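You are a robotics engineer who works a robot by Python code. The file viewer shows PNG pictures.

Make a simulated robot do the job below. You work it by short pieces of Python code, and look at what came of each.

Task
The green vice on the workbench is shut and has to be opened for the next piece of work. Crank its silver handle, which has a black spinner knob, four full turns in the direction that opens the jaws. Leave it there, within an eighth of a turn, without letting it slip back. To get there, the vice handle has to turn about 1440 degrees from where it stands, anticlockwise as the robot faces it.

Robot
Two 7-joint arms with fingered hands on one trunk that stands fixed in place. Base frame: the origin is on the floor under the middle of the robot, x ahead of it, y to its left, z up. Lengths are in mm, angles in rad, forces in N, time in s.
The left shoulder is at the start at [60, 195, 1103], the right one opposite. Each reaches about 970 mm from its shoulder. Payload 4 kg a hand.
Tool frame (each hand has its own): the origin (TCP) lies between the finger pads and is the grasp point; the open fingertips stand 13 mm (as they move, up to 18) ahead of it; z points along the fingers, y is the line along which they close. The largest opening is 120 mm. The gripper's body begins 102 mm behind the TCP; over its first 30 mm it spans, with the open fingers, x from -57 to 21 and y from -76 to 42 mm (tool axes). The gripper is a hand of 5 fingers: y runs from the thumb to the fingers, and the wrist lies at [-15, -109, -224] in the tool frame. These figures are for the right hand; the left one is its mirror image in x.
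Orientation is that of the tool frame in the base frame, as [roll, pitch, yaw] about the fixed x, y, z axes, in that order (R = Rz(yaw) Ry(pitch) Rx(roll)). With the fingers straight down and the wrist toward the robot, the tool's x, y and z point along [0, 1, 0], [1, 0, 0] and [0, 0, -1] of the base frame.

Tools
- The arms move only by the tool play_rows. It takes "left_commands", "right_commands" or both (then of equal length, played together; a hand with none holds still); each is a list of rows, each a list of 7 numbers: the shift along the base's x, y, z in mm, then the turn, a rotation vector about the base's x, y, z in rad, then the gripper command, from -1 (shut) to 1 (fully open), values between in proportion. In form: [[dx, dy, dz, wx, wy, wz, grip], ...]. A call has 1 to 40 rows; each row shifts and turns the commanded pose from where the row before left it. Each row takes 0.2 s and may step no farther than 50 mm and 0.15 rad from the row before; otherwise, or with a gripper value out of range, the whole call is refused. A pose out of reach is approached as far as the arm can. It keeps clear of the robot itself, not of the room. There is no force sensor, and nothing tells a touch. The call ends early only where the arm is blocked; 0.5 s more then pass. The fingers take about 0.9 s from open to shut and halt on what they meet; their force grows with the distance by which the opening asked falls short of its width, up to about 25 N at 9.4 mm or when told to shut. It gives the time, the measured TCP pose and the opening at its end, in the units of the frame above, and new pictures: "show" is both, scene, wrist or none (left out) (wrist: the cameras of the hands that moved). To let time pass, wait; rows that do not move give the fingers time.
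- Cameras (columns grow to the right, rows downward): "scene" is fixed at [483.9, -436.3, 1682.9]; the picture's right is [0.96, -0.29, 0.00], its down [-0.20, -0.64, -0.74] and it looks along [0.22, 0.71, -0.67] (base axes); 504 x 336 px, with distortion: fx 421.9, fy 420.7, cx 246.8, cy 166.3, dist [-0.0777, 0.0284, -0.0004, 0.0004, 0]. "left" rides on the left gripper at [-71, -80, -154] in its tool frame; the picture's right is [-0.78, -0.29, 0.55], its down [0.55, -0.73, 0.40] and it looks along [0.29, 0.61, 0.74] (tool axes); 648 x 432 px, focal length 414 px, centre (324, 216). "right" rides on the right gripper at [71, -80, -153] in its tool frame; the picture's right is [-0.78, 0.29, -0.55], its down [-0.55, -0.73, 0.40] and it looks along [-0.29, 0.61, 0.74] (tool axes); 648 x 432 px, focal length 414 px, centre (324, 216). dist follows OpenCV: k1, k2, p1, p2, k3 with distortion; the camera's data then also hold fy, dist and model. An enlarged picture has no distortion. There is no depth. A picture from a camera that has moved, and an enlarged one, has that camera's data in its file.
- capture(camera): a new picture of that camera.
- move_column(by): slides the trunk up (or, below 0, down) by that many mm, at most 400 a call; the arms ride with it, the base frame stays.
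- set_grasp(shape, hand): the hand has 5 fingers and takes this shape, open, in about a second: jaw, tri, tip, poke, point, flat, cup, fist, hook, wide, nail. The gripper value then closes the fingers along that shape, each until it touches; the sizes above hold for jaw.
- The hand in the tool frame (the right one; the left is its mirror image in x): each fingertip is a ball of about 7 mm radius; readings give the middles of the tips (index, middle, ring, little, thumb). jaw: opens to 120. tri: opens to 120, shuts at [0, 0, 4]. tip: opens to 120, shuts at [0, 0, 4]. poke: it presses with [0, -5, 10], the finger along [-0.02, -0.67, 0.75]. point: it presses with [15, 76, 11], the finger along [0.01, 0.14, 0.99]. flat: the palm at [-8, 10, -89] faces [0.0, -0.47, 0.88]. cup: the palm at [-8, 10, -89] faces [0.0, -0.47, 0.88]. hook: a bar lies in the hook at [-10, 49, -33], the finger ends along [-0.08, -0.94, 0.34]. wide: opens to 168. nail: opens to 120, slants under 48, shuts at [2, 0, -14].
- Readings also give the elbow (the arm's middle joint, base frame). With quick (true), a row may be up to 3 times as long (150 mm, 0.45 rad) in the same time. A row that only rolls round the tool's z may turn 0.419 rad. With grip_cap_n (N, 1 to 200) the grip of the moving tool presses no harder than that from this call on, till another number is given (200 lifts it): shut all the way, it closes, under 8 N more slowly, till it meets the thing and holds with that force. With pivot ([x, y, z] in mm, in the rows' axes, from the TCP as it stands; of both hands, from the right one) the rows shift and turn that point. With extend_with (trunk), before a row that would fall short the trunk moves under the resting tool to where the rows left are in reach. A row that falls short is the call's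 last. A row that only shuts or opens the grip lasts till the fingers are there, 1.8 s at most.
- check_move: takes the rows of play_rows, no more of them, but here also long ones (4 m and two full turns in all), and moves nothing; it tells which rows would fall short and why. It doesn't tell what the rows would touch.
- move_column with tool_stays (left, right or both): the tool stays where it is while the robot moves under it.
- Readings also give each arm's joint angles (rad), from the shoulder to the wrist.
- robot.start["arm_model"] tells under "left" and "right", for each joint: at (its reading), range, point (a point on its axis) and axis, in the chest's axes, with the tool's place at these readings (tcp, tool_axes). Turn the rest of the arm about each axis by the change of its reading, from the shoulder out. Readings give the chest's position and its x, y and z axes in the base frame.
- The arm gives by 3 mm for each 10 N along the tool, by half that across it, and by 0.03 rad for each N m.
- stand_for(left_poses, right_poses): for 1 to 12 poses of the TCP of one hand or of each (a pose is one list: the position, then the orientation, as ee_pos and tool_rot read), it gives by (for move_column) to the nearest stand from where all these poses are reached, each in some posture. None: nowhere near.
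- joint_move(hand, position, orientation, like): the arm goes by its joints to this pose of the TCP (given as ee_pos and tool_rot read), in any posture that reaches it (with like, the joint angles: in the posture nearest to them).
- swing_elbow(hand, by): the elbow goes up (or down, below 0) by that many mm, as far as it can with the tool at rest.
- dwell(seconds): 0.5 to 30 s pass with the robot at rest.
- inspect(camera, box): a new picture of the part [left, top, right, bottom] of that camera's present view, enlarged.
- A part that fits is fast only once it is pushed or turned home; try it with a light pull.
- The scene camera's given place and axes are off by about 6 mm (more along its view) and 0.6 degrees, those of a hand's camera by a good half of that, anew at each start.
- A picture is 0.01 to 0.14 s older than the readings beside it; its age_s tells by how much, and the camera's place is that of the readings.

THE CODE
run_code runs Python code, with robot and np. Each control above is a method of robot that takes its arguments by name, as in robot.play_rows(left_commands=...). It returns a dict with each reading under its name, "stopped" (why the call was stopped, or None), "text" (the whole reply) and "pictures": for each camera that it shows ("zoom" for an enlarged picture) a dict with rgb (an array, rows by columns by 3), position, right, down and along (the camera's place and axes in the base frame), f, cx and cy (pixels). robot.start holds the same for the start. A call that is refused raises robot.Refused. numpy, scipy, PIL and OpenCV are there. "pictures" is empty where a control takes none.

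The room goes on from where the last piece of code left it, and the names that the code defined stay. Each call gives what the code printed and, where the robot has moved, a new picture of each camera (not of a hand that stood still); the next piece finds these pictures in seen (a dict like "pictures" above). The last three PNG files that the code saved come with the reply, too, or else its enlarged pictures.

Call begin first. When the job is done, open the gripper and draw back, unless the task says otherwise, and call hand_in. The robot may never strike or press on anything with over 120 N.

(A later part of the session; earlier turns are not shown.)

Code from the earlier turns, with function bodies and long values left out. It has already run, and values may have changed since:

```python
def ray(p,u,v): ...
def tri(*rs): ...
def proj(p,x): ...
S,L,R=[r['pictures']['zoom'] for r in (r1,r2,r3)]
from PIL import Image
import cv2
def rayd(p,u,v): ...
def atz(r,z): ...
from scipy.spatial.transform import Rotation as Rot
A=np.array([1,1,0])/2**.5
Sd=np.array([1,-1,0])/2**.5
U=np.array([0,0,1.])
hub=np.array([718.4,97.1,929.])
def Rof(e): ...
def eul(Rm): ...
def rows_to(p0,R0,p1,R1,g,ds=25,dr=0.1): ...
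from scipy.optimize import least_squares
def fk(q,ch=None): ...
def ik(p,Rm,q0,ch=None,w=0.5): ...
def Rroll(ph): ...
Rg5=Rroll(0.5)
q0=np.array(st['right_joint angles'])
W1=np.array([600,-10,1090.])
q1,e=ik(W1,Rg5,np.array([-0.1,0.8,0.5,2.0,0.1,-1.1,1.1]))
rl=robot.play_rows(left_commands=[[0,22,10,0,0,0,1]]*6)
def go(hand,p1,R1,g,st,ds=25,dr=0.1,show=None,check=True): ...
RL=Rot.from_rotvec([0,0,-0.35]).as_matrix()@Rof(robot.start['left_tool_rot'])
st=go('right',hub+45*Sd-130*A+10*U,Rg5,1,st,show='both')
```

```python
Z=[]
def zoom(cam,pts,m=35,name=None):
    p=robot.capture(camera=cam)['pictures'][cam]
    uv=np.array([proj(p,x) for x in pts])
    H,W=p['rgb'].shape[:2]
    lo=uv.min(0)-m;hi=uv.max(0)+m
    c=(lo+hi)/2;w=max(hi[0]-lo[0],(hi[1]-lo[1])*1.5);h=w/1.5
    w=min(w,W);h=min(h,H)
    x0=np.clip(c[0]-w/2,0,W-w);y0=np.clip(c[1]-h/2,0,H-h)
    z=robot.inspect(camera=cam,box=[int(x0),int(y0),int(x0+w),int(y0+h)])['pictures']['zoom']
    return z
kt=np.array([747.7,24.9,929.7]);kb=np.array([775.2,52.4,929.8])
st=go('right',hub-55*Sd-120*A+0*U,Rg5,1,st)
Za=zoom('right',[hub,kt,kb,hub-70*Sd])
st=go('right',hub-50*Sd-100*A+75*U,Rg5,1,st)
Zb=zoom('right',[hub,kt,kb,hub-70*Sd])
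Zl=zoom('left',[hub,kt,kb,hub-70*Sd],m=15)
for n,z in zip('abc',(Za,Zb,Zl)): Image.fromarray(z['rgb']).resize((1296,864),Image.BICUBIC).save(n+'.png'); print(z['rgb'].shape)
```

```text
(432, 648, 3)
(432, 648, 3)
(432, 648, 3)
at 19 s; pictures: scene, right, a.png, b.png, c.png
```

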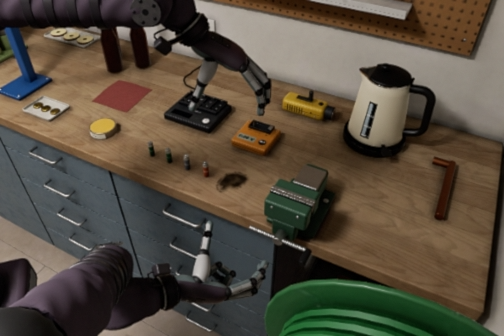

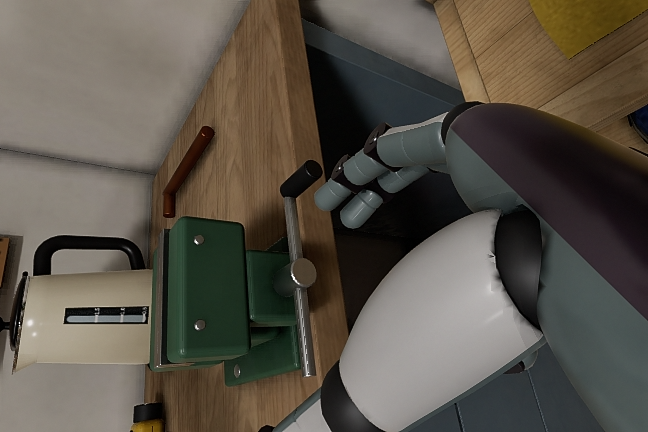

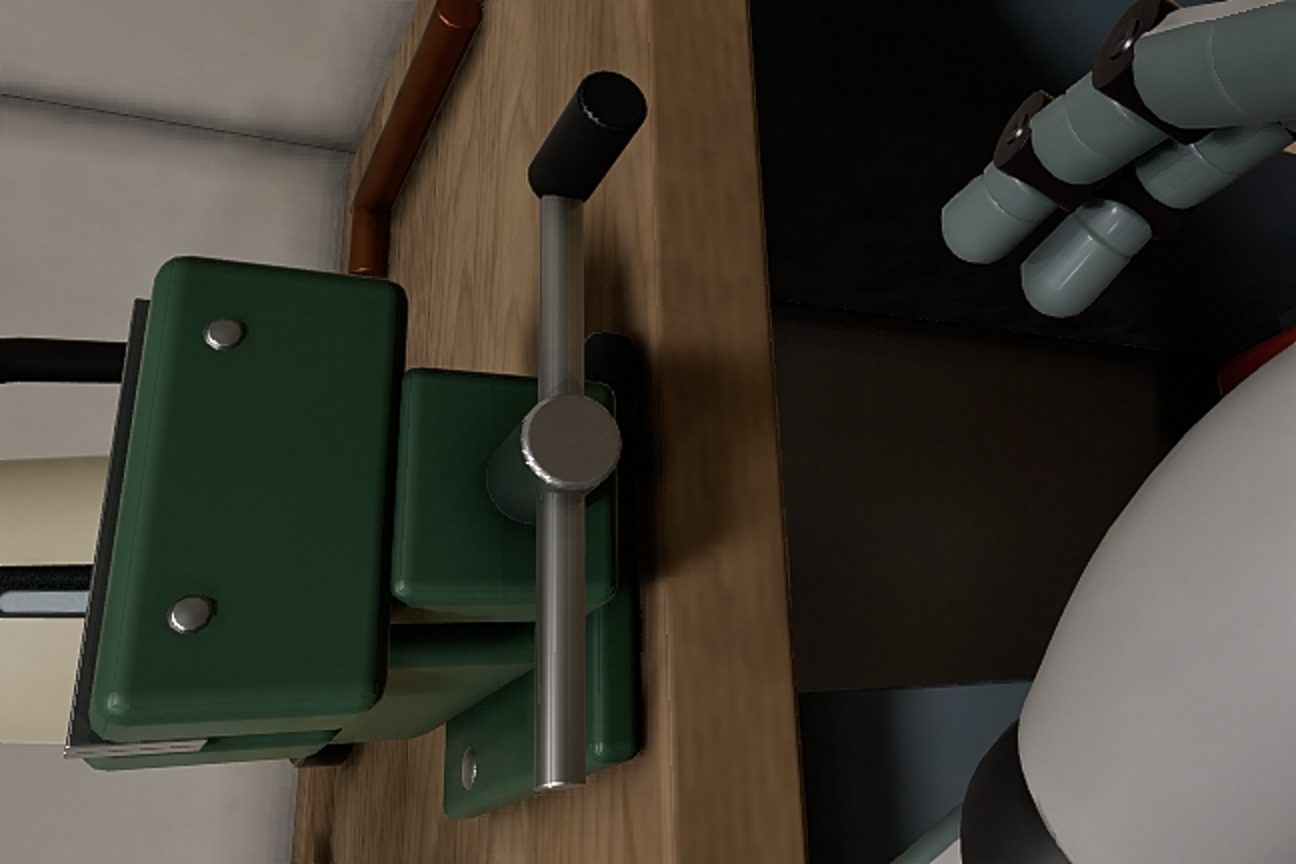

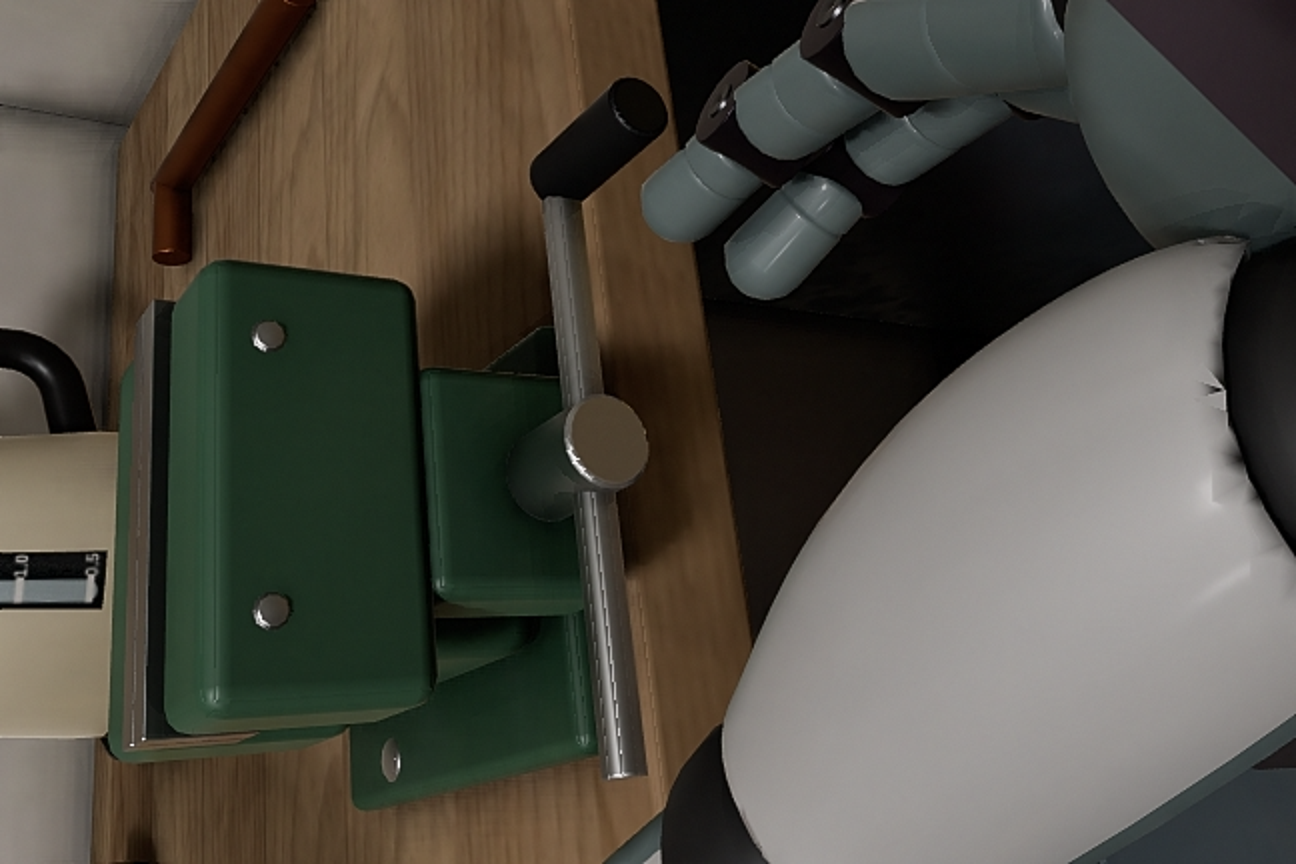

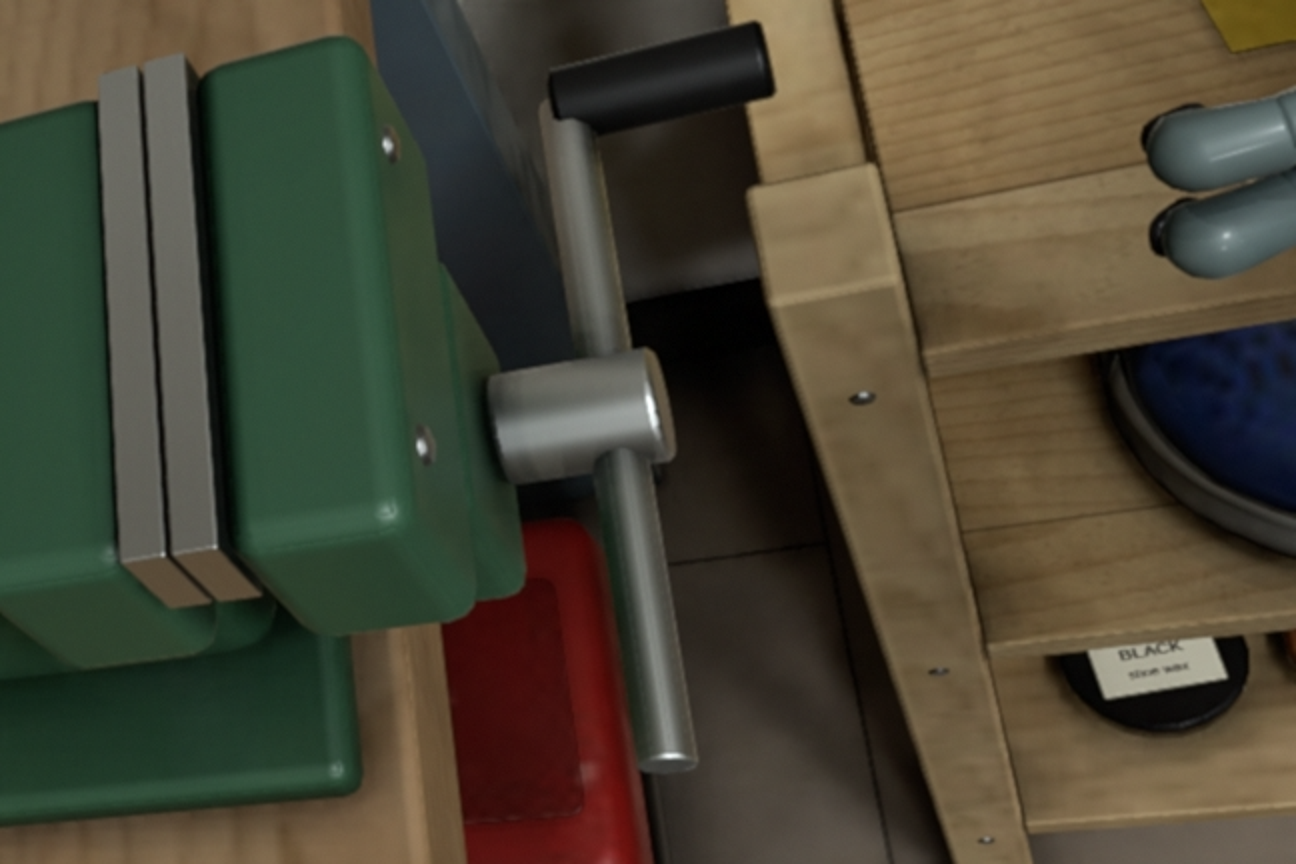

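```python
def r2(z,u,v): return ray(z,u/2,v/2)
def loc(x): d=x-hub; return np.array([d@Sd,d@U,-d@A]).round(1)
F={'hub':[(574,441),(609,440),(661,404),(167,232)],'kt':[(614,100),(641,105),(766,58),(400,311)],
   'sR':[(224,333),(268,335),(391,146),(267,39)],'sL':[(189,615),(272,611),(425,444),(49,5)],'be':[(560,786),(626,775),(669,763),None]}
for k,v in F.items():
    ra,rb,rc_=r2(Za,*v[0]),r2(Zb,*v[1]),r2(Zl,*v[2])
    x1,e1=tri(ra,rb);x2,e2=tri(ra,rb,rc_)
    s=f'{k} ab {loc(x1)} {e1} abl {loc(x2)} {e2}'
    if v[3]:
        x3,e3=tri(ra,rb,ray(R,*v[3]));s+=f' abR {loc(x3)} {e3}'
    print(s)
ft=np.array(st['right_fingertips']);pR=np.array(st['right_ee_pos']);RR=Rof(st['right_tool_rot'])
for i in (0,1): 
    x=pR+RR@ft[i]; print('tip',i,proj(Zb,x)*2,proj(Zl,x)*2)
```

```text
hub ab [-3.2 17.4  6.1] [0.6, 0.6] abl [-1.9 16.2  3.3] [1.0, 0.7, 0.9] abR [-7.8 23.  19.1] [1.5, 2.6, 1.2]
kt ab [68.  17.8 34.8] [0.7, 0.7] abl [69.5 16.  31.7] [0.7, 1.2, 1.0] abR [60.4 23.2 46.5] [1.7, 2.6, 1.6]
sR ab [ 27.1  84.2 -25.7] [0.5, 0.5] abl [ 26.9  84.1 -25.7] [0.3, 0.7, 0.5] abR [ 21.4  86.6 -11.2] [1.7, 2.4, 0.9]
sL ab [-34.2  84.3 -23.4] [0.5, 0.5] abl [-33.3  84.2 -25.4] [1.0, 0.6, 1.2] abR [-36.8  86.4 -10.8] [1.4, 2.1, 0.9]
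be ab [-73.6  18.    0.2] [0.6, 0.6] abl [-72.1  16.4  -4.2] [1.7, 1.3, 2.5]
tip 0 [709.306 187.85 ] [1241.91   136.223]
tip 1 [791.125 250.42 ] [1256.844  231.991]
at 19 s; pictures: none, as the robot has not moved
```

```python
hub1=hub+16.5*U-2*Sd-3*A; kt1=hub1+71.3*Sd-28.5*A
pts=[hub1,kt1,hub1+67*U+30*Sd+28*A,hub1+67*U-30*Sd+28*A]
Rr=Rroll(-0.4)
st=go('right',hub1-Rr@np.array([25,75,115.]),Rr,1,st)
print(st['right_ee_pos'],st['right_joint angles'])
Zc=zoom('right',pts,m=25)
Rr=Rroll(1.4)
st=go('right',hub1-Rr@np.array([35,60,115.]),Rr,1,st)
print(st['right_ee_pos'],st['right_joint angles'])
Zd=zoom('right',pts,m=25)
for n,z in zip('ab',(Zc,Zd)): Image.fromarray(z['rgb']).resize((1296,864),Image.BICUBIC).save(n+'.png'); print(z['rgb'].shape)
```

```text
[591.2, 57.8, 893.4] [-0.281, 1.312, 0.094, 2.046, 0.033, -1.953, 0.81]
[603.4, 45.1, 997.9] [0.227, 0.616, 0.689, 2.117, 0.789, -0.368, 1.492]
(432, 648, 3)
(432, 648, 3)
at 26 s; pictures: scene, right, a.png, b.png
```

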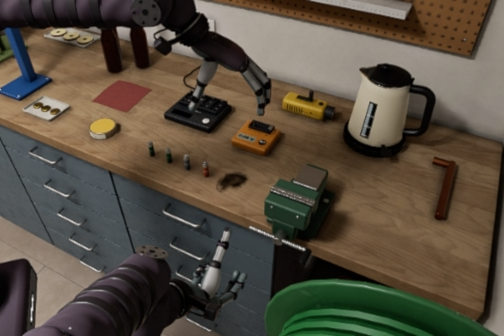

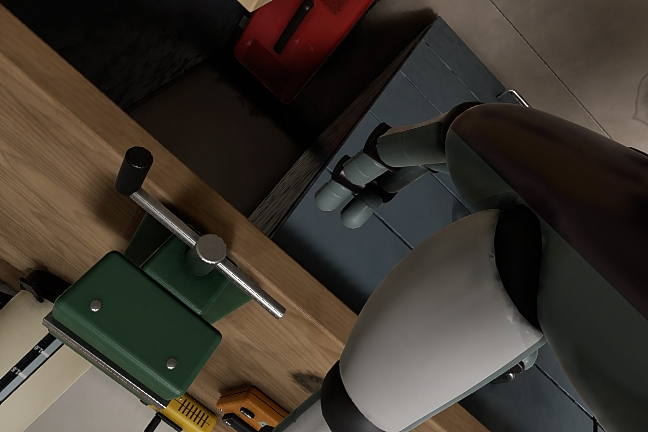

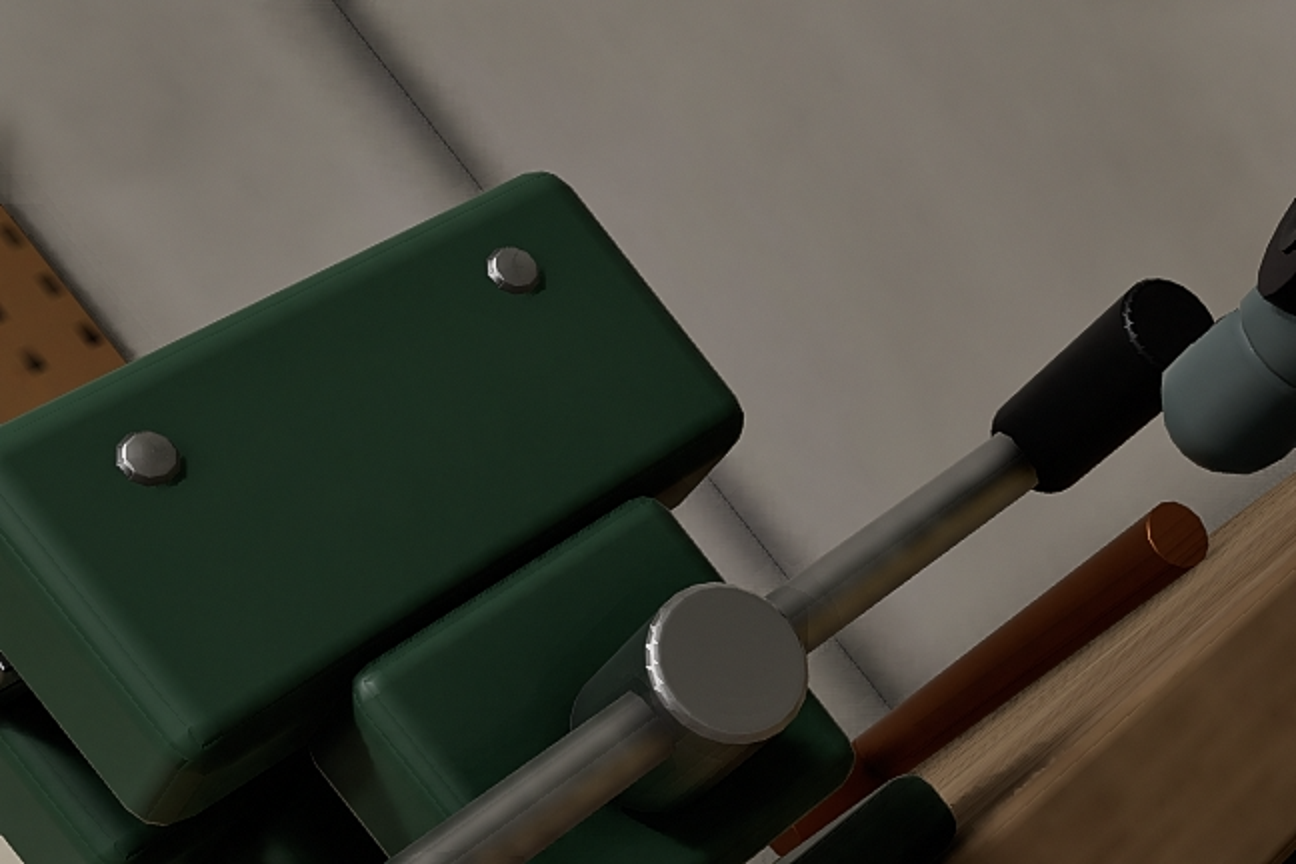

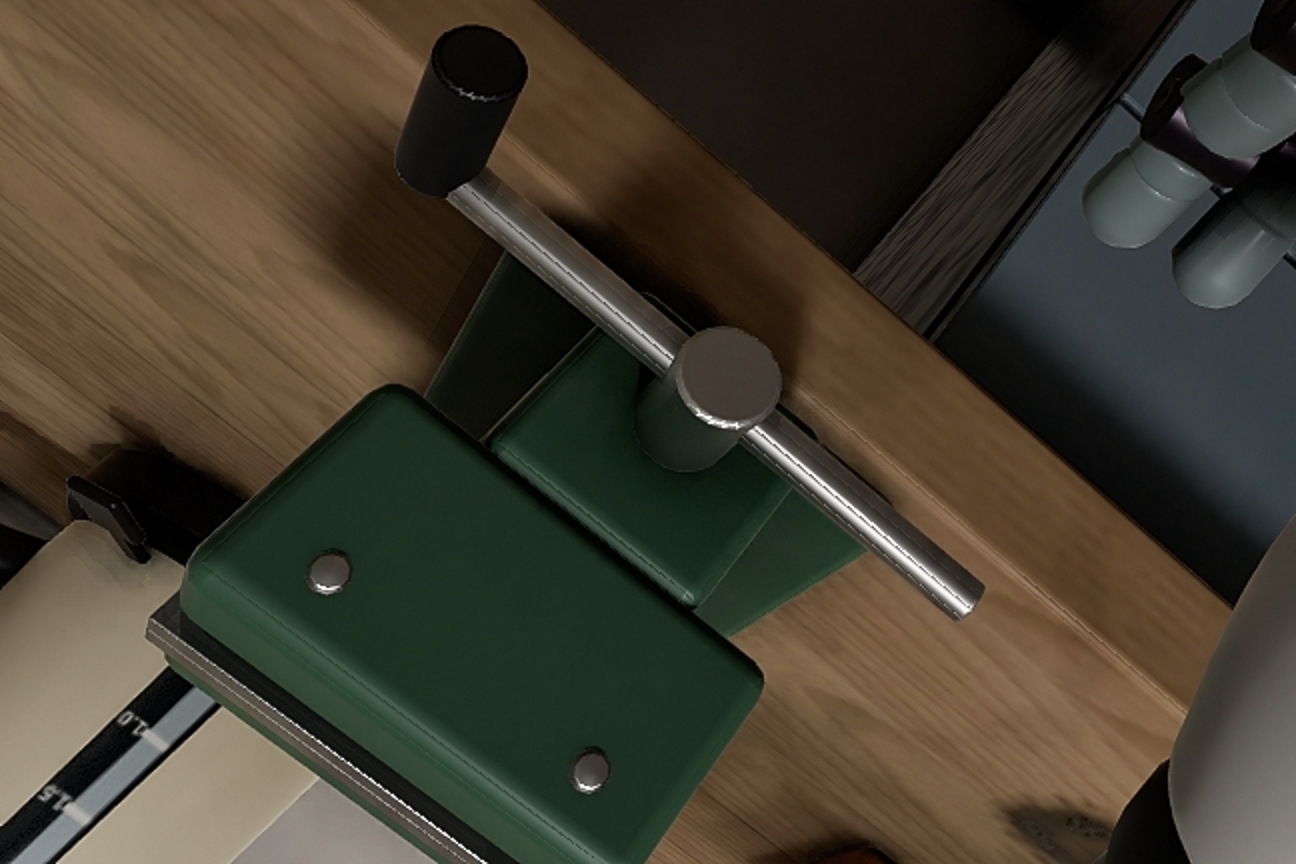

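```python
obs=[]
def add(cam,z,k,uv,sc=2): obs.append((cam,z,k,np.array(uv)/sc))
for k,v in F.items():
    add('r',Za,k,v[0]);add('r',Zb,k,v[1]);add('l',Zl,k,v[2])
    if v[3]: add('r',R,k,v[3],1)
for k,uv in dict(hub=(731,660),kt=(1171,324),sR=(514,268),sL=(150,457)).items(): add('r',Zc,k,uv)
for k,uv in dict(hub=(730,374),kt=(480,61),sR=(328,574),sL=(590,773),be=(971,605)).items(): add('r',Zd,k,uv)
for k,uv in dict(hub=(506,231),kt=(610,103),sR=(430,105),sL=(399,228),be=(456,367)).items(): add('l',L,k,uv,1)
for k,uv in dict(hub=(219,232),kt=(282,288),sR=(269,171),sL=(204,146),be=(150,196)).items(): add('s',S,k,uv,1)
keys=['hub','kt','sR','sL','be'];cams=['r','l','s']
def corr(z,e):
    B=np.column_stack([z['right'],z['down'],z['along']])
    B2=B@Rot.from_rotvec(e[3:]).as_matrix()
    o=dict(z);o['position']=np.array(z['position'])+B@e[:3];o['right'],o['down'],o['along']=B2.T
    return o
def res(x):
    X=x[:15].reshape(5,3);E=x[15:].reshape(3,6);o=[]
    for c,z,k,uv in obs:
        zz=corr(z,E[cams.index(c)]);Xk=X[keys.index(k)]
        dist=np.linalg.norm(Xk-zz['position'])
        o+=list((proj(zz,Xk)-uv)/z['f']*dist/(0.3+dist*0.001))
    sg=np.array([[2.5]*3+[0.005]*3]*2+[[5]*3+[0.008]*3])
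    return np.r_[o,(E/sg).ravel()]
x0=np.r_[np.tile(hub1,5),np.zeros(18)]
sol=least_squares(res,x0,x_scale=np.r_[np.ones(15),np.tile([1,1,1,.002,.002,.002],3)])
X=dict(zip(keys,sol.x[:15].reshape(5,3)));E=dict(zip(cams,sol.x[15:].reshape(3,6)))
for k in keys: print(k,X[k].round(1),loc(X[k]))
print(E);print(sol.fun[:-18].round(1))
cov=np.linalg.inv(sol.jac.T@sol.jac);print(np.sqrt(np.diag(cov))[:6])
```

```text
hub [714.2  91.5 941. ] [ 1.  12.   6.9]
kt [743.3  20.9 941.5] [71.5 12.5 36.2]
sR [ 756.6   91.7 1007.7] [ 30.9  78.7 -23.2]
sL [ 713.8  134.1 1007.5] [-29.4  78.5 -22.9]
be [669.8 146.6 941.4] [-69.3  12.4  -0.7]
{'r': array([ 3.752, -1.422,  4.899,  0.005,  0.001,  0.003]), 'l': array([ 0.008, -0.904, -5.682, -0.001,  0.005, -0.002]), 's': array([-0.554, -1.51 , -0.657,  0.003, -0.   ,  0.004])}
[ 0.3 -1.6  0.7  0.4 -1.1  0.4  0.6  0.5  0.3 -1.8  0.7  0.6 -0.   0.
  0.3  0.6  0.3 -1.5  1.4  0.2 -0.7 -0.5 -0.2 -0.3  0.6 -2.   0.8 -0.3
 -0.6  0.3 -0.9 -0.5 -0.1 -0.9 -0.1  1.1 -0.5  0.6 -1.1  1.   0.1  1.
 -1.   0.2 -1.7 -0.3 -0.4  1.4 -0.8  1.9  0.8  1.   0.4  0.1 -0.6 -0.3
  1.1 -0.3 -0.2  0.   0.6 -0.7  0.6 -0.3  0.7  0.4 -0.4  0.  -0.6  0.6
  0.5 -0.6  0.1 -0.3  0.4  0.2]
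[0.64  0.597 0.389 0.747 0.583 0.455]
at 26 s; pictures: none, as the robot has not moved
```

```python
H0=X['hub'].copy();KT=X['kt'].copy()
def loc(x): d=np.array(x)-H0; return np.array([d@Sd,d@U,-d@A]).round(1)
st=go('right',KT-90*A,Rg5,1,st)
g40=-1+2*42/120
st=robot.play_rows(right_commands=[[0,0,0,0,0,0,g40]])
st=go('right',KT-25*A,Rg5,g40,st,ds=15,show='both')
print(st['right_grip_width'],st['right_fingertips'],loc(st['right_ee_pos']),st['right_joint angles'],st['right_elbow'])
print(Rot.from_matrix(Rof(st['right_tool_rot'])@Rg5.T).as_rotvec())
zl=zoom('left',[H0,KT,KT-40*A,H0-40*Sd],m=20)
zr=zoom('right',[KT+30*A,KT-30*A],m=70)
```

```text
40.1 [[8.7, 28.3, 4.3], [-8.9, 27.5, 4.8], [-24.1, -10.3, -65.7], [-37.3, -9.2, -73.2], [0.2, -28.2, 3.6]] [71.5  3.4 52.7] [0.133, 0.958, 0.485, 1.901, 0.236, -0.953, 1.129] [367.5, -277.3, 1261.2]
[ 0.001 -0.003  0.001]
at 32 s; pictures: scene, right, 051_zoom.png, 053_zoom.png
```

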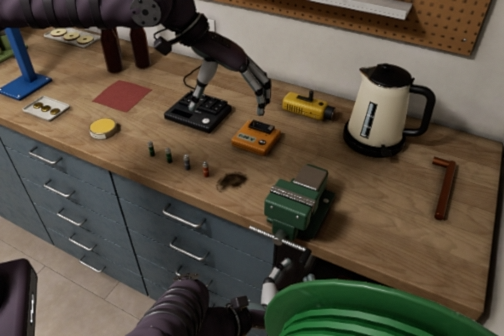

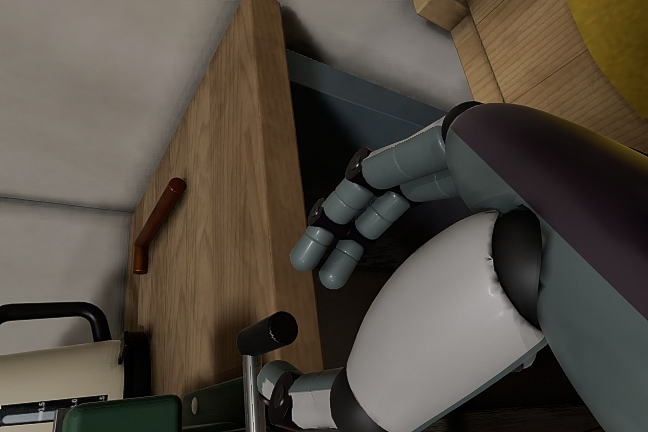

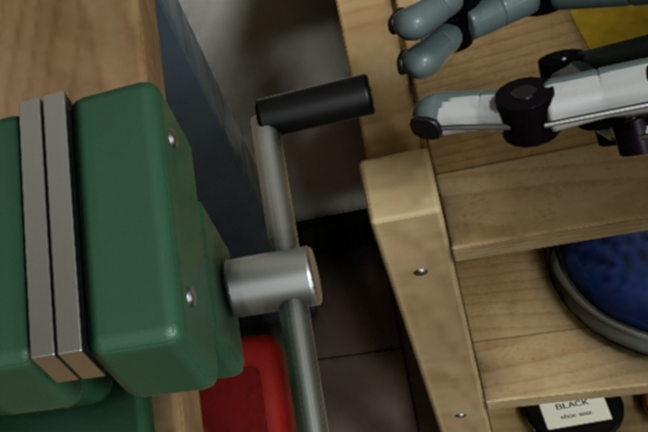

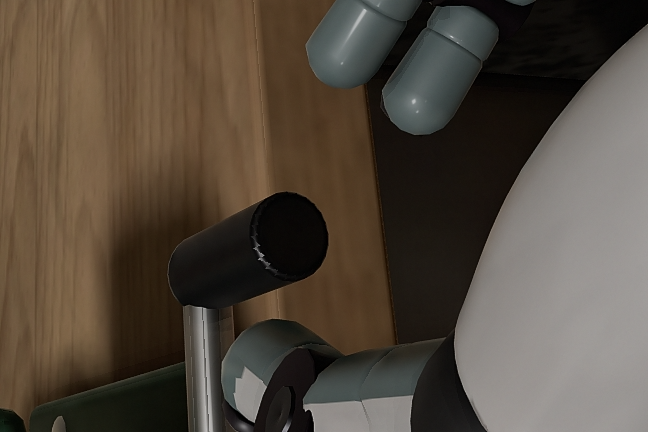

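```python
def tips(st):
    return [np.array(st['right_ee_pos'])+Rof(st['right_tool_rot'])@np.array(f) for f in st['right_fingertips']]
T=tips(st)
for i in (0,1,4): print(i,proj(corr(zr,E['r']),T[i]),proj(corr(zl,E['l']),T[i]))
print('kt',proj(corr(zr,E['r']),KT),proj(corr(zl,E['l']),KT))
st=go('right',KT-10*A,Rg5,g40,st,ds=8);print(loc(st['right_ee_pos']))
st=go('right',KT+8*A,Rg5,g40,st,ds=6);print(loc(st['right_ee_pos']))
zl=zoom('left',[H0,KT,KT-40*A,H0-40*Sd],m=20)
zr=zoom('right',[KT+30*A,KT-30*A],m=70)
T=tips(st)
for i in (0,1,4): print(i,loc(T[i]))
```

```text
0 [343.522  51.661] [413.154  19.55 ]
1 [416.586 105.12 ] [420.291  60.214]
4 [272.471 377.448] [437.451 111.27 ]
kt [293.08  241.651] [369.619  93.745]
[70.2 -0.3 39. ]
[70.8 -0.1 21.1]
0 [99.9 -6.  16.9]
1 [ 90.8 -21.   16.3]
4 [46.2 13.6 17.4]
at 34 s; pictures: scene, right, 060_zoom.png, 062_zoom.png
```

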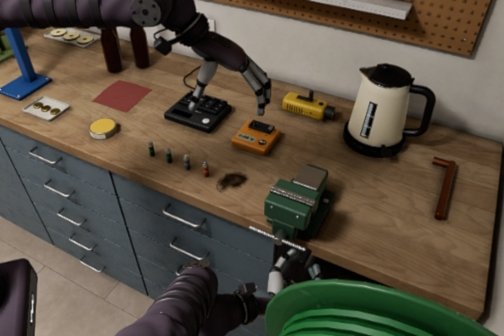

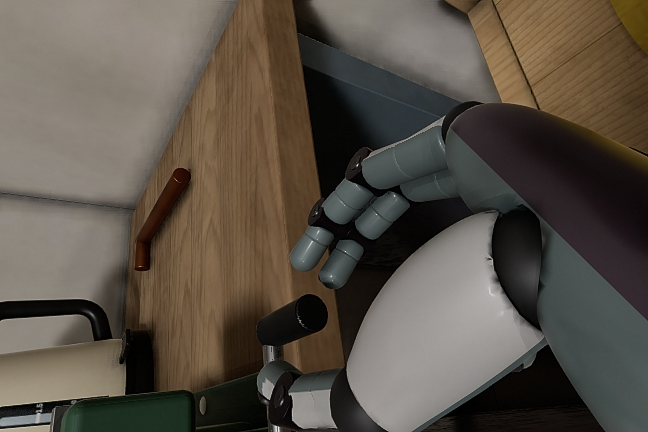

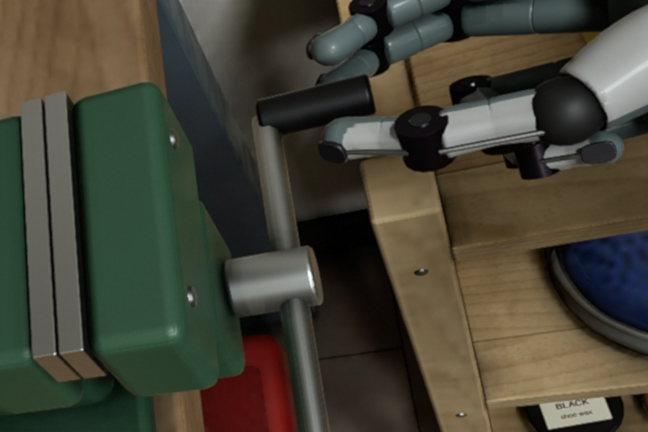

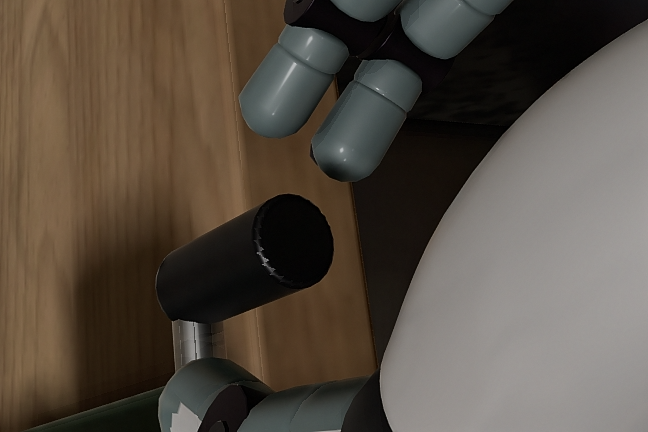

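```python
st=go('right',KT+13*A,Rg5,g40,st,ds=6);print(loc(st['right_ee_pos']))
st=robot.play_rows(right_commands=[[0,0,0,0,0,0,-0.6],[0,0,0,0,0,0,-1],[0,0,0,0,0,0,-1]],grip_cap_n=20)
print(loc(st['right_ee_pos']),st['right_grip_width'],st['right_fingertips'])
zl=zoom('left',[H0,KT,KT-40*A,H0-40*Sd],m=20)
zr=zoom('right',[KT+30*A,KT-30*A],m=70)
```

```text
[68.4  1.2 18. ]
[68.3  1.4 17.7] 8.5 [[8.7, 9.7, 4.2], [-9.5, 9.0, 4.1], [-24.0, -5.7, -78.0], [-38.6, -6.5, -83.8], [-0.1, -12.3, 3.0]]
at 38 s; pictures: scene, right, 068_zoom.png, 070_zoom.png
```

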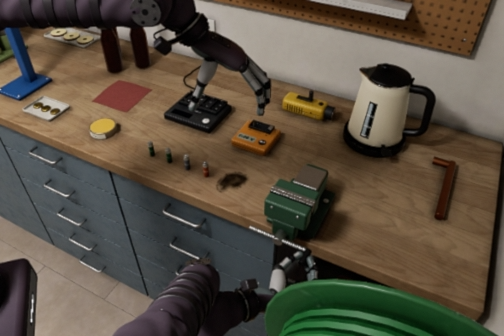

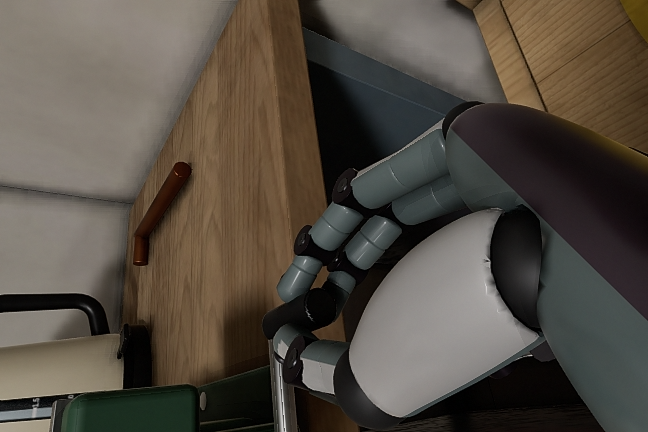

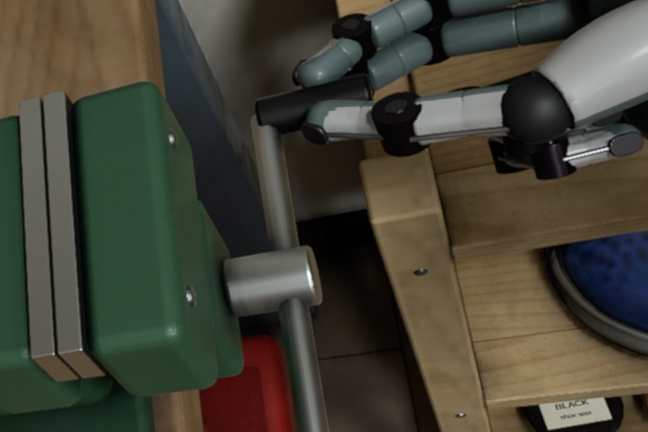

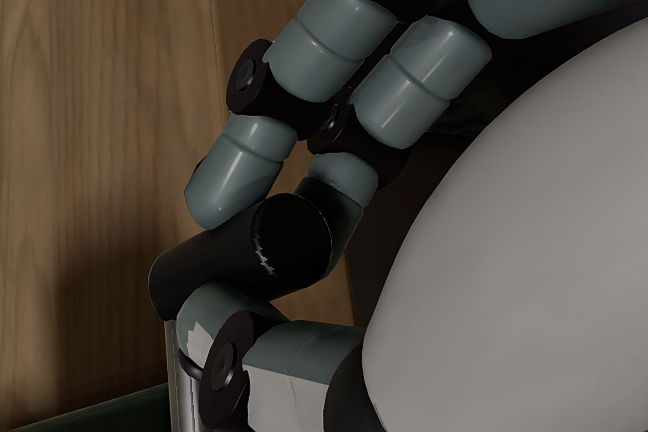

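```python
RAD=70.3; ang=0.0; axc=0.0
def cpos(a): a=np.radians(a); return RAD*(np.cos(a)*Sd+np.sin(a)*U)
def crank(deg,step=7.5,pitch=4.0,extra=np.zeros(3),**kw):
    global ang,axc,st
    n=int(round(deg/step));rows=[]
    for i in range(n):
        d=cpos(ang+(i+1)*deg/n)-cpos(ang+i*deg/n)-A*pitch*deg/n/360+np.array(extra)/n
        rows.append([float(x) for x in d]+[0,0,0,-1])
    st=robot.play_rows(right_commands=rows,**kw)
    ang+=deg;axc+=pitch*deg/360
    l=loc(st['right_ee_pos'])
    print('ang',ang,'stop',st['stopped'],'tcp',l,'r %.1f a %.1f'%(np.hypot(l[0],l[1]),np.degrees(np.arctan2(l[1],l[0]))),'w',st['right_grip_width'],[st['right_fingertips'][i] for i in (0,1,4)],'rot',Rot.from_matrix(Rof(st['right_tool_rot'])@Rg5.T).as_rotvec())
BOX=[400,110,610,310]
def lookL(): return robot.inspect(camera='left',box=BOX)['pictures']['zoom']
zl0=lookL()
crank(45,step=5,grip_cap_n=200)
zl=lookL()
```

```text
ang 45.0 stop None tcp [51.7 50.5 16.9] r 72.3 a 44.3 w 5.4 [[7.8, 7.4, 4.3], [-7.6, 12.4, 4.5], [-6.3, -10.2, 1.8]] rot [-0.01   0.005 -0.005]
at 40 s; pictures: scene, right, 072_zoom.png, 074_zoom.png
```

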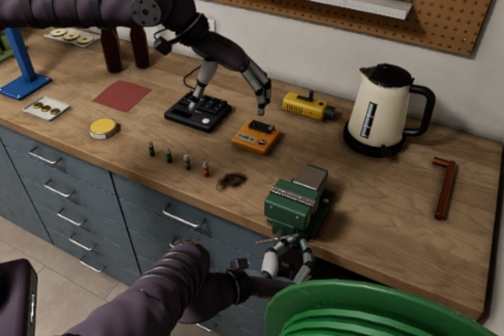

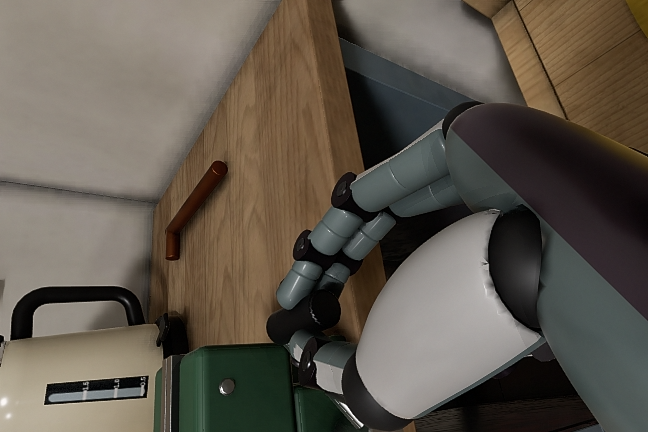

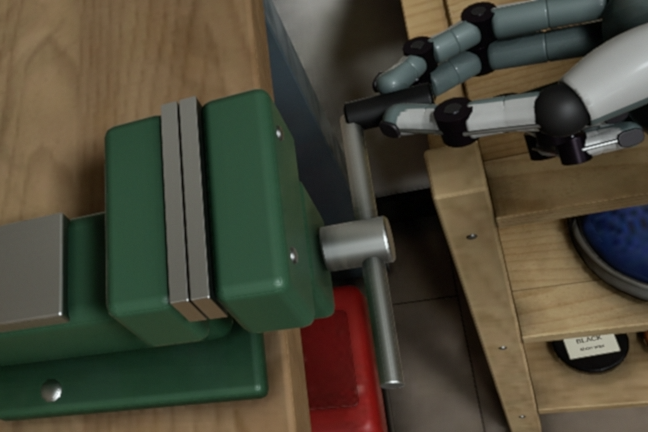

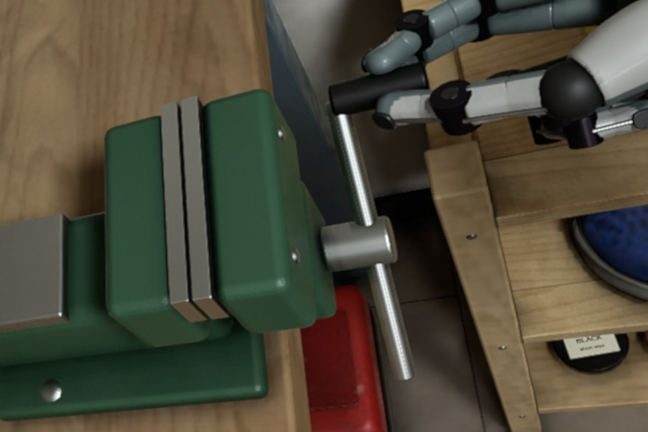

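```python
def gw(w): return -1+2*w/120
def grip(w,n=3,**kw):
    global st
    st=robot.play_rows(right_commands=[[0,0,0,0,0,0,gw(w)]]*n,**kw)
    print('grip',w,loc(st['right_ee_pos']),st['right_grip_width'],[st['right_fingertips'][i] for i in (0,1,4)])
def lookR(): return robot.inspect(camera='right',box=[215,240,395,400])['pictures']['zoom']
z=lookR()
grip(14)
z=lookR()
grip(8)
z=lookR()
```

```text
grip 14 [49.3 49.8 18.3] 15.7 [[7.1, 12.6, 4.3], [-5.7, 17.3, 5.8], [-6.7, -15.0, 2.0]]
grip 8 [49.3 49.5 18.6] 10.8 [[8.8, 10.8, 5.3], [-8.6, 12.7, 4.5], [-0.7, -12.1, 3.4]]
at 43 s; pictures: scene, right, 076_zoom.png, 078_zoom.png, 080_zoom.png
```

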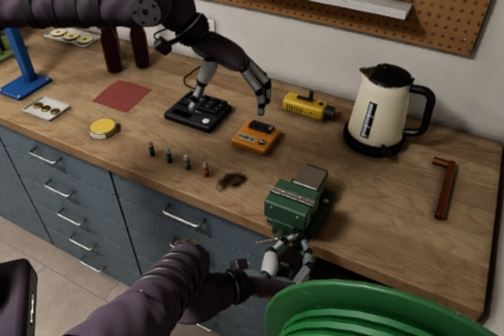

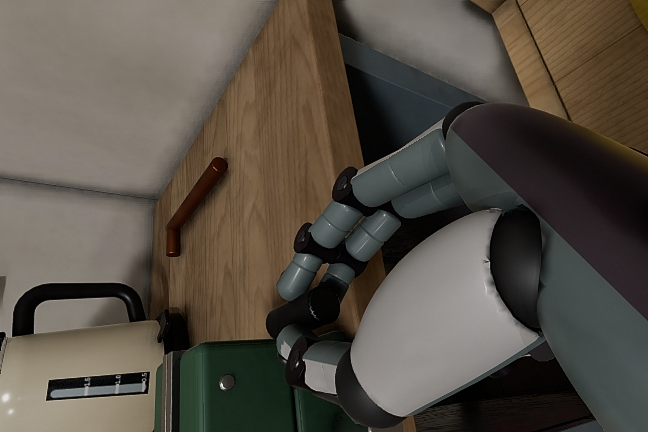

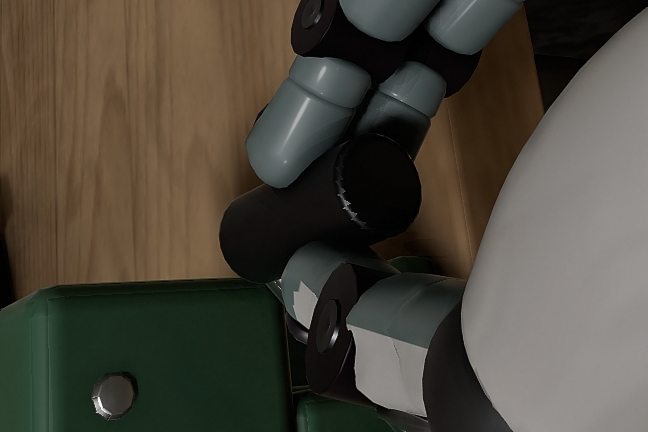

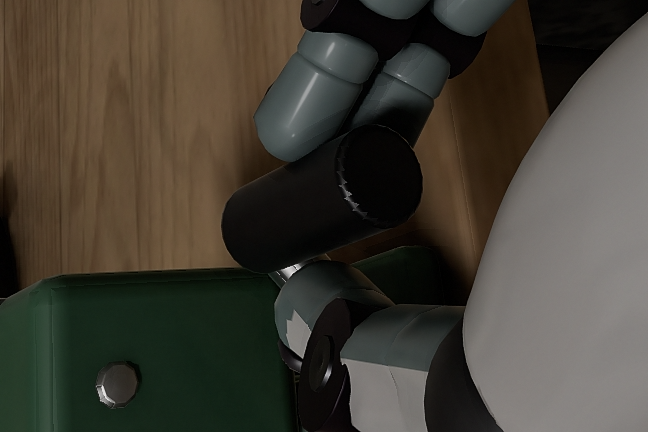

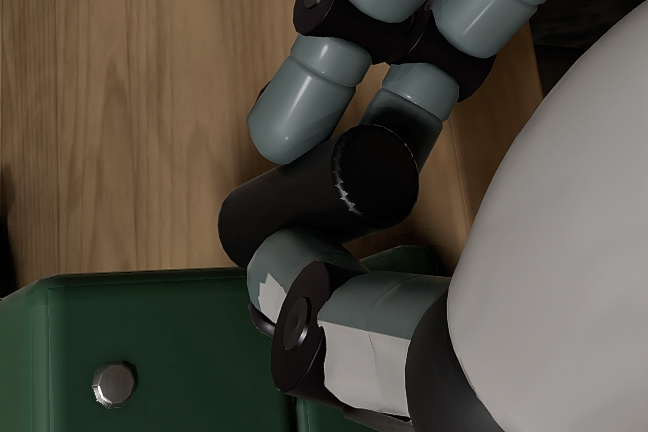

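```python
GW=8
def crank(deg,step=7.5,pitch=4.0,extra=np.zeros(3),**kw):
    global ang,axc,st
    n=int(round(abs(deg)/step));rows=[]
    for i in range(n):
        d=cpos(ang+(i+1)*deg/n)-cpos(ang+i*deg/n)-A*pitch*deg/n/360+np.array(extra)/n
        rows.append([float(x) for x in d]+[0,0,0,gw(GW)])
    st=robot.play_rows(right_commands=rows,**kw)
    ang+=deg;axc+=pitch*deg/360
    l=loc(st['right_ee_pos'])
    print('ang',ang,'stop',st['stopped'],'tcp',l,'r %.1f a %.1f'%(np.hypot(l[0],l[1]),np.degrees(np.arctan2(l[1],l[0]))),'w',st['right_grip_width'],[st['right_fingertips'][i] for i in (0,1,4)],'rot',Rot.from_matrix(Rof(st['right_tool_rot'])@Rg5.T).as_rotvec())
crank(20,step=5)
crank(25,step=5)
zl=lookL();zr=lookR()
```

```text
ang 65.0 stop None tcp [30.8 65.4 18.8] r 72.3 a 64.8 w 9.8 [[8.0, 10.6, 3.9], [-8.7, 14.0, 4.9], [-3.7, -10.7, 3.6]] rot [-0.004  0.001 -0.   ]
ang 90.0 stop None tcp [-1.2 72.7 18. ] r 72.7 a 90.9 w 10.0 [[7.8, 9.6, 3.6], [-7.9, 13.1, 4.7], [-2.0, -11.9, 2.7]] rot [-0.001  0.001  0.002]
at 47 s; pictures: scene, right, 084_zoom.png, 085_zoom.png
```

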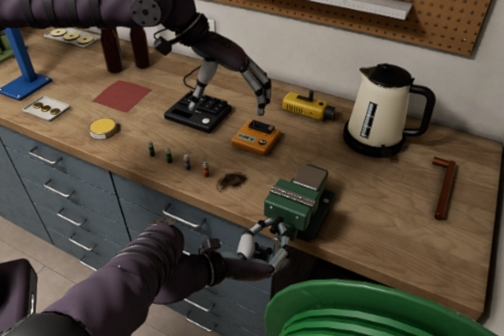

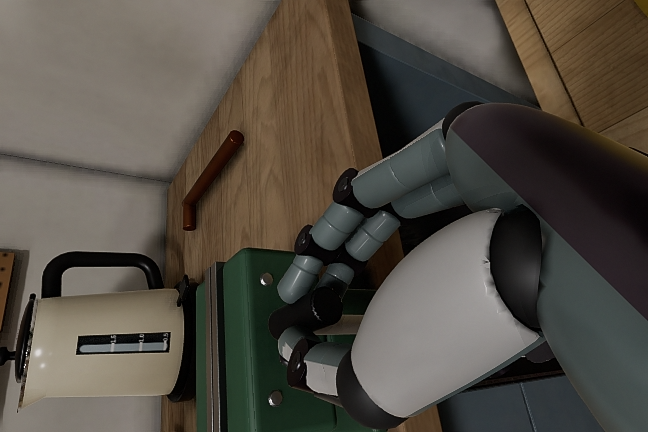

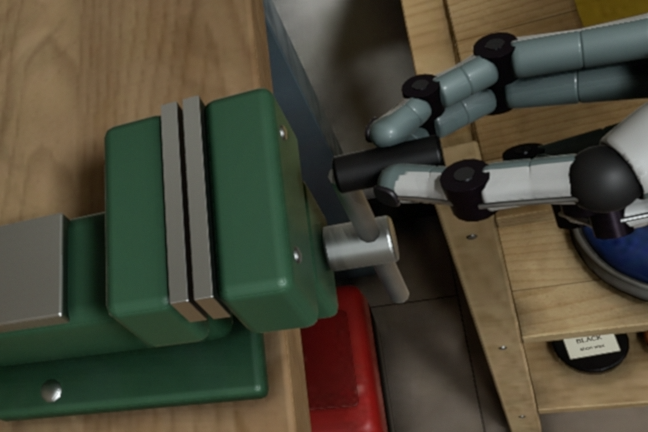

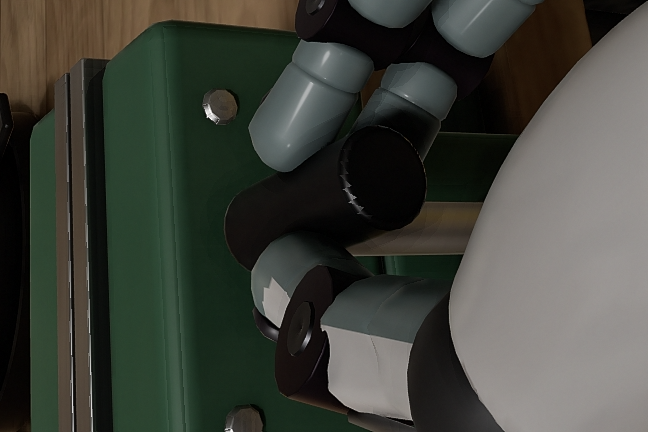

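```python
def shift(z0,z1,box=(255,235,315,285)):
    a=cv2.cvtColor(z0['rgb'],cv2.COLOR_RGB2GRAY).astype(np.float32);b=cv2.cvtColor(z1['rgb'],cv2.COLOR_RGB2GRAY).astype(np.float32)
    x0,y0,x1,y1=box;t=a[y0:y1,x0:x1];m=cv2.matchTemplate(b[y0-30:y1+30,x0-10:x1+90],t,cv2.TM_CCOEFF_NORMED)
    _,mx,_,(u,v)=cv2.minMaxLoc(m)
    du=0.5*(m[v,u-1]-m[v,u+1])/(m[v,u-1]-2*m[v,u]+m[v,u+1])
    zz=corr(z0,E['l']);ppm=(proj(zz,X['sL']-10*A)-proj(zz,X['sL']))/10
    return round(float((u+du-10)/ppm[0]),2),round(float(mx),2)
print(shift(zl0,zl))
crank(45,step=5,extra=-0.8*U)
crank(45,step=5)
zl=lookL();zr=lookR();print(shift(zl0,zl))
```

```text
(1.53, 0.98)
ang 135.0 stop None tcp [-51.2  52.1  19.1] r 73.0 a 134.5 w 9.6 [[8.2, 11.4, 4.2], [-8.2, 11.3, 4.4], [-2.9, -11.5, 3.5]] rot [-0.002  0.005  0.005]
ang 180.0 stop None tcp [-71.2   2.   18.6] r 71.2 a 178.4 w 10.1 [[7.7, 12.6, 4.6], [-9.3, 9.2, 2.8], [-1.1, -13.0, 4.1]] rot [-0.002  0.005  0.005]
(3.1, 0.98)
at 51 s; pictures: scene, right, 089_zoom.png, 090_zoom.png
```

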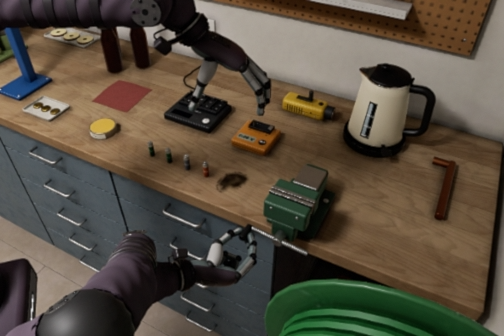

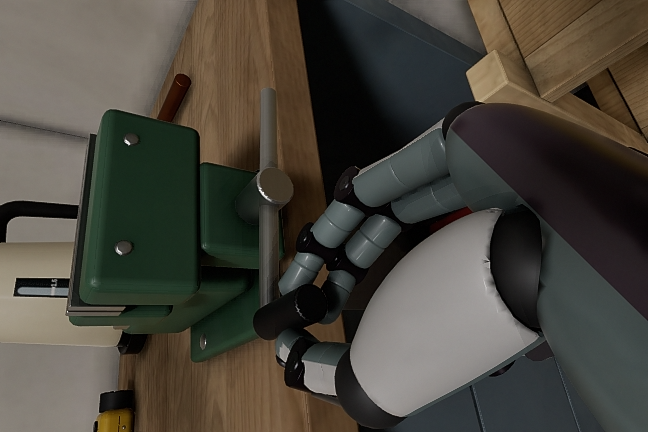

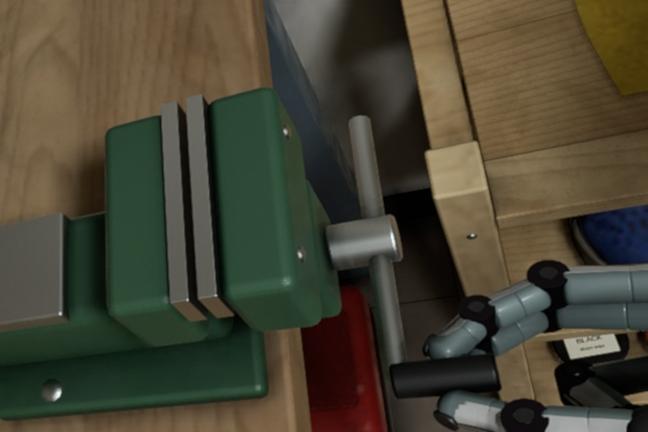

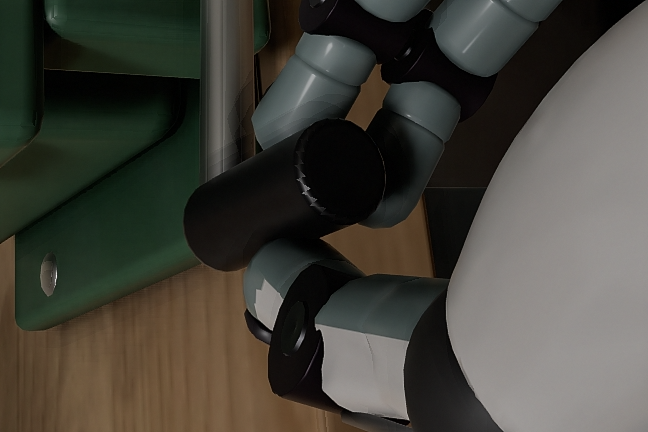

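```python
GW=4.8
grip(GW,2)
crank(45,step=5,pitch=6.2,extra=-1.0*A-0.7*U)
zr=lookR()
crank(45,step=5,pitch=6.2)
zr=lookR();zl=lookL();print(shift(zl0,zl))
```

```text
grip 4.8 [-71.2   1.6  18.9] 6.3 [[9.1, 11.7, 5.1], [-8.9, 6.3, 1.9], [-2.2, -12.1, 3.4]]
ang 225.0 stop None tcp [-51.7 -48.5  21.6] r 70.9 a -136.8 w 4.0 [[9.7, 8.6, 5.0], [-9.9, 10.2, 4.4], [0.1, -10.9, 3.8]] rot [-0.002  0.005  0.002]
ang 270.0 stop None tcp [ -0.4 -70.6  21.7] r 70.6 a -90.3 w 4.0 [[9.7, 8.6, 5.0], [-9.9, 10.2, 4.4], [0.1, -10.9, 3.8]] rot [-0.002  0.007  0.003]
(3.09, 0.98)
at 57 s; pictures: scene, right, 094_zoom.png, 096_zoom.png, 097_zoom.png
```

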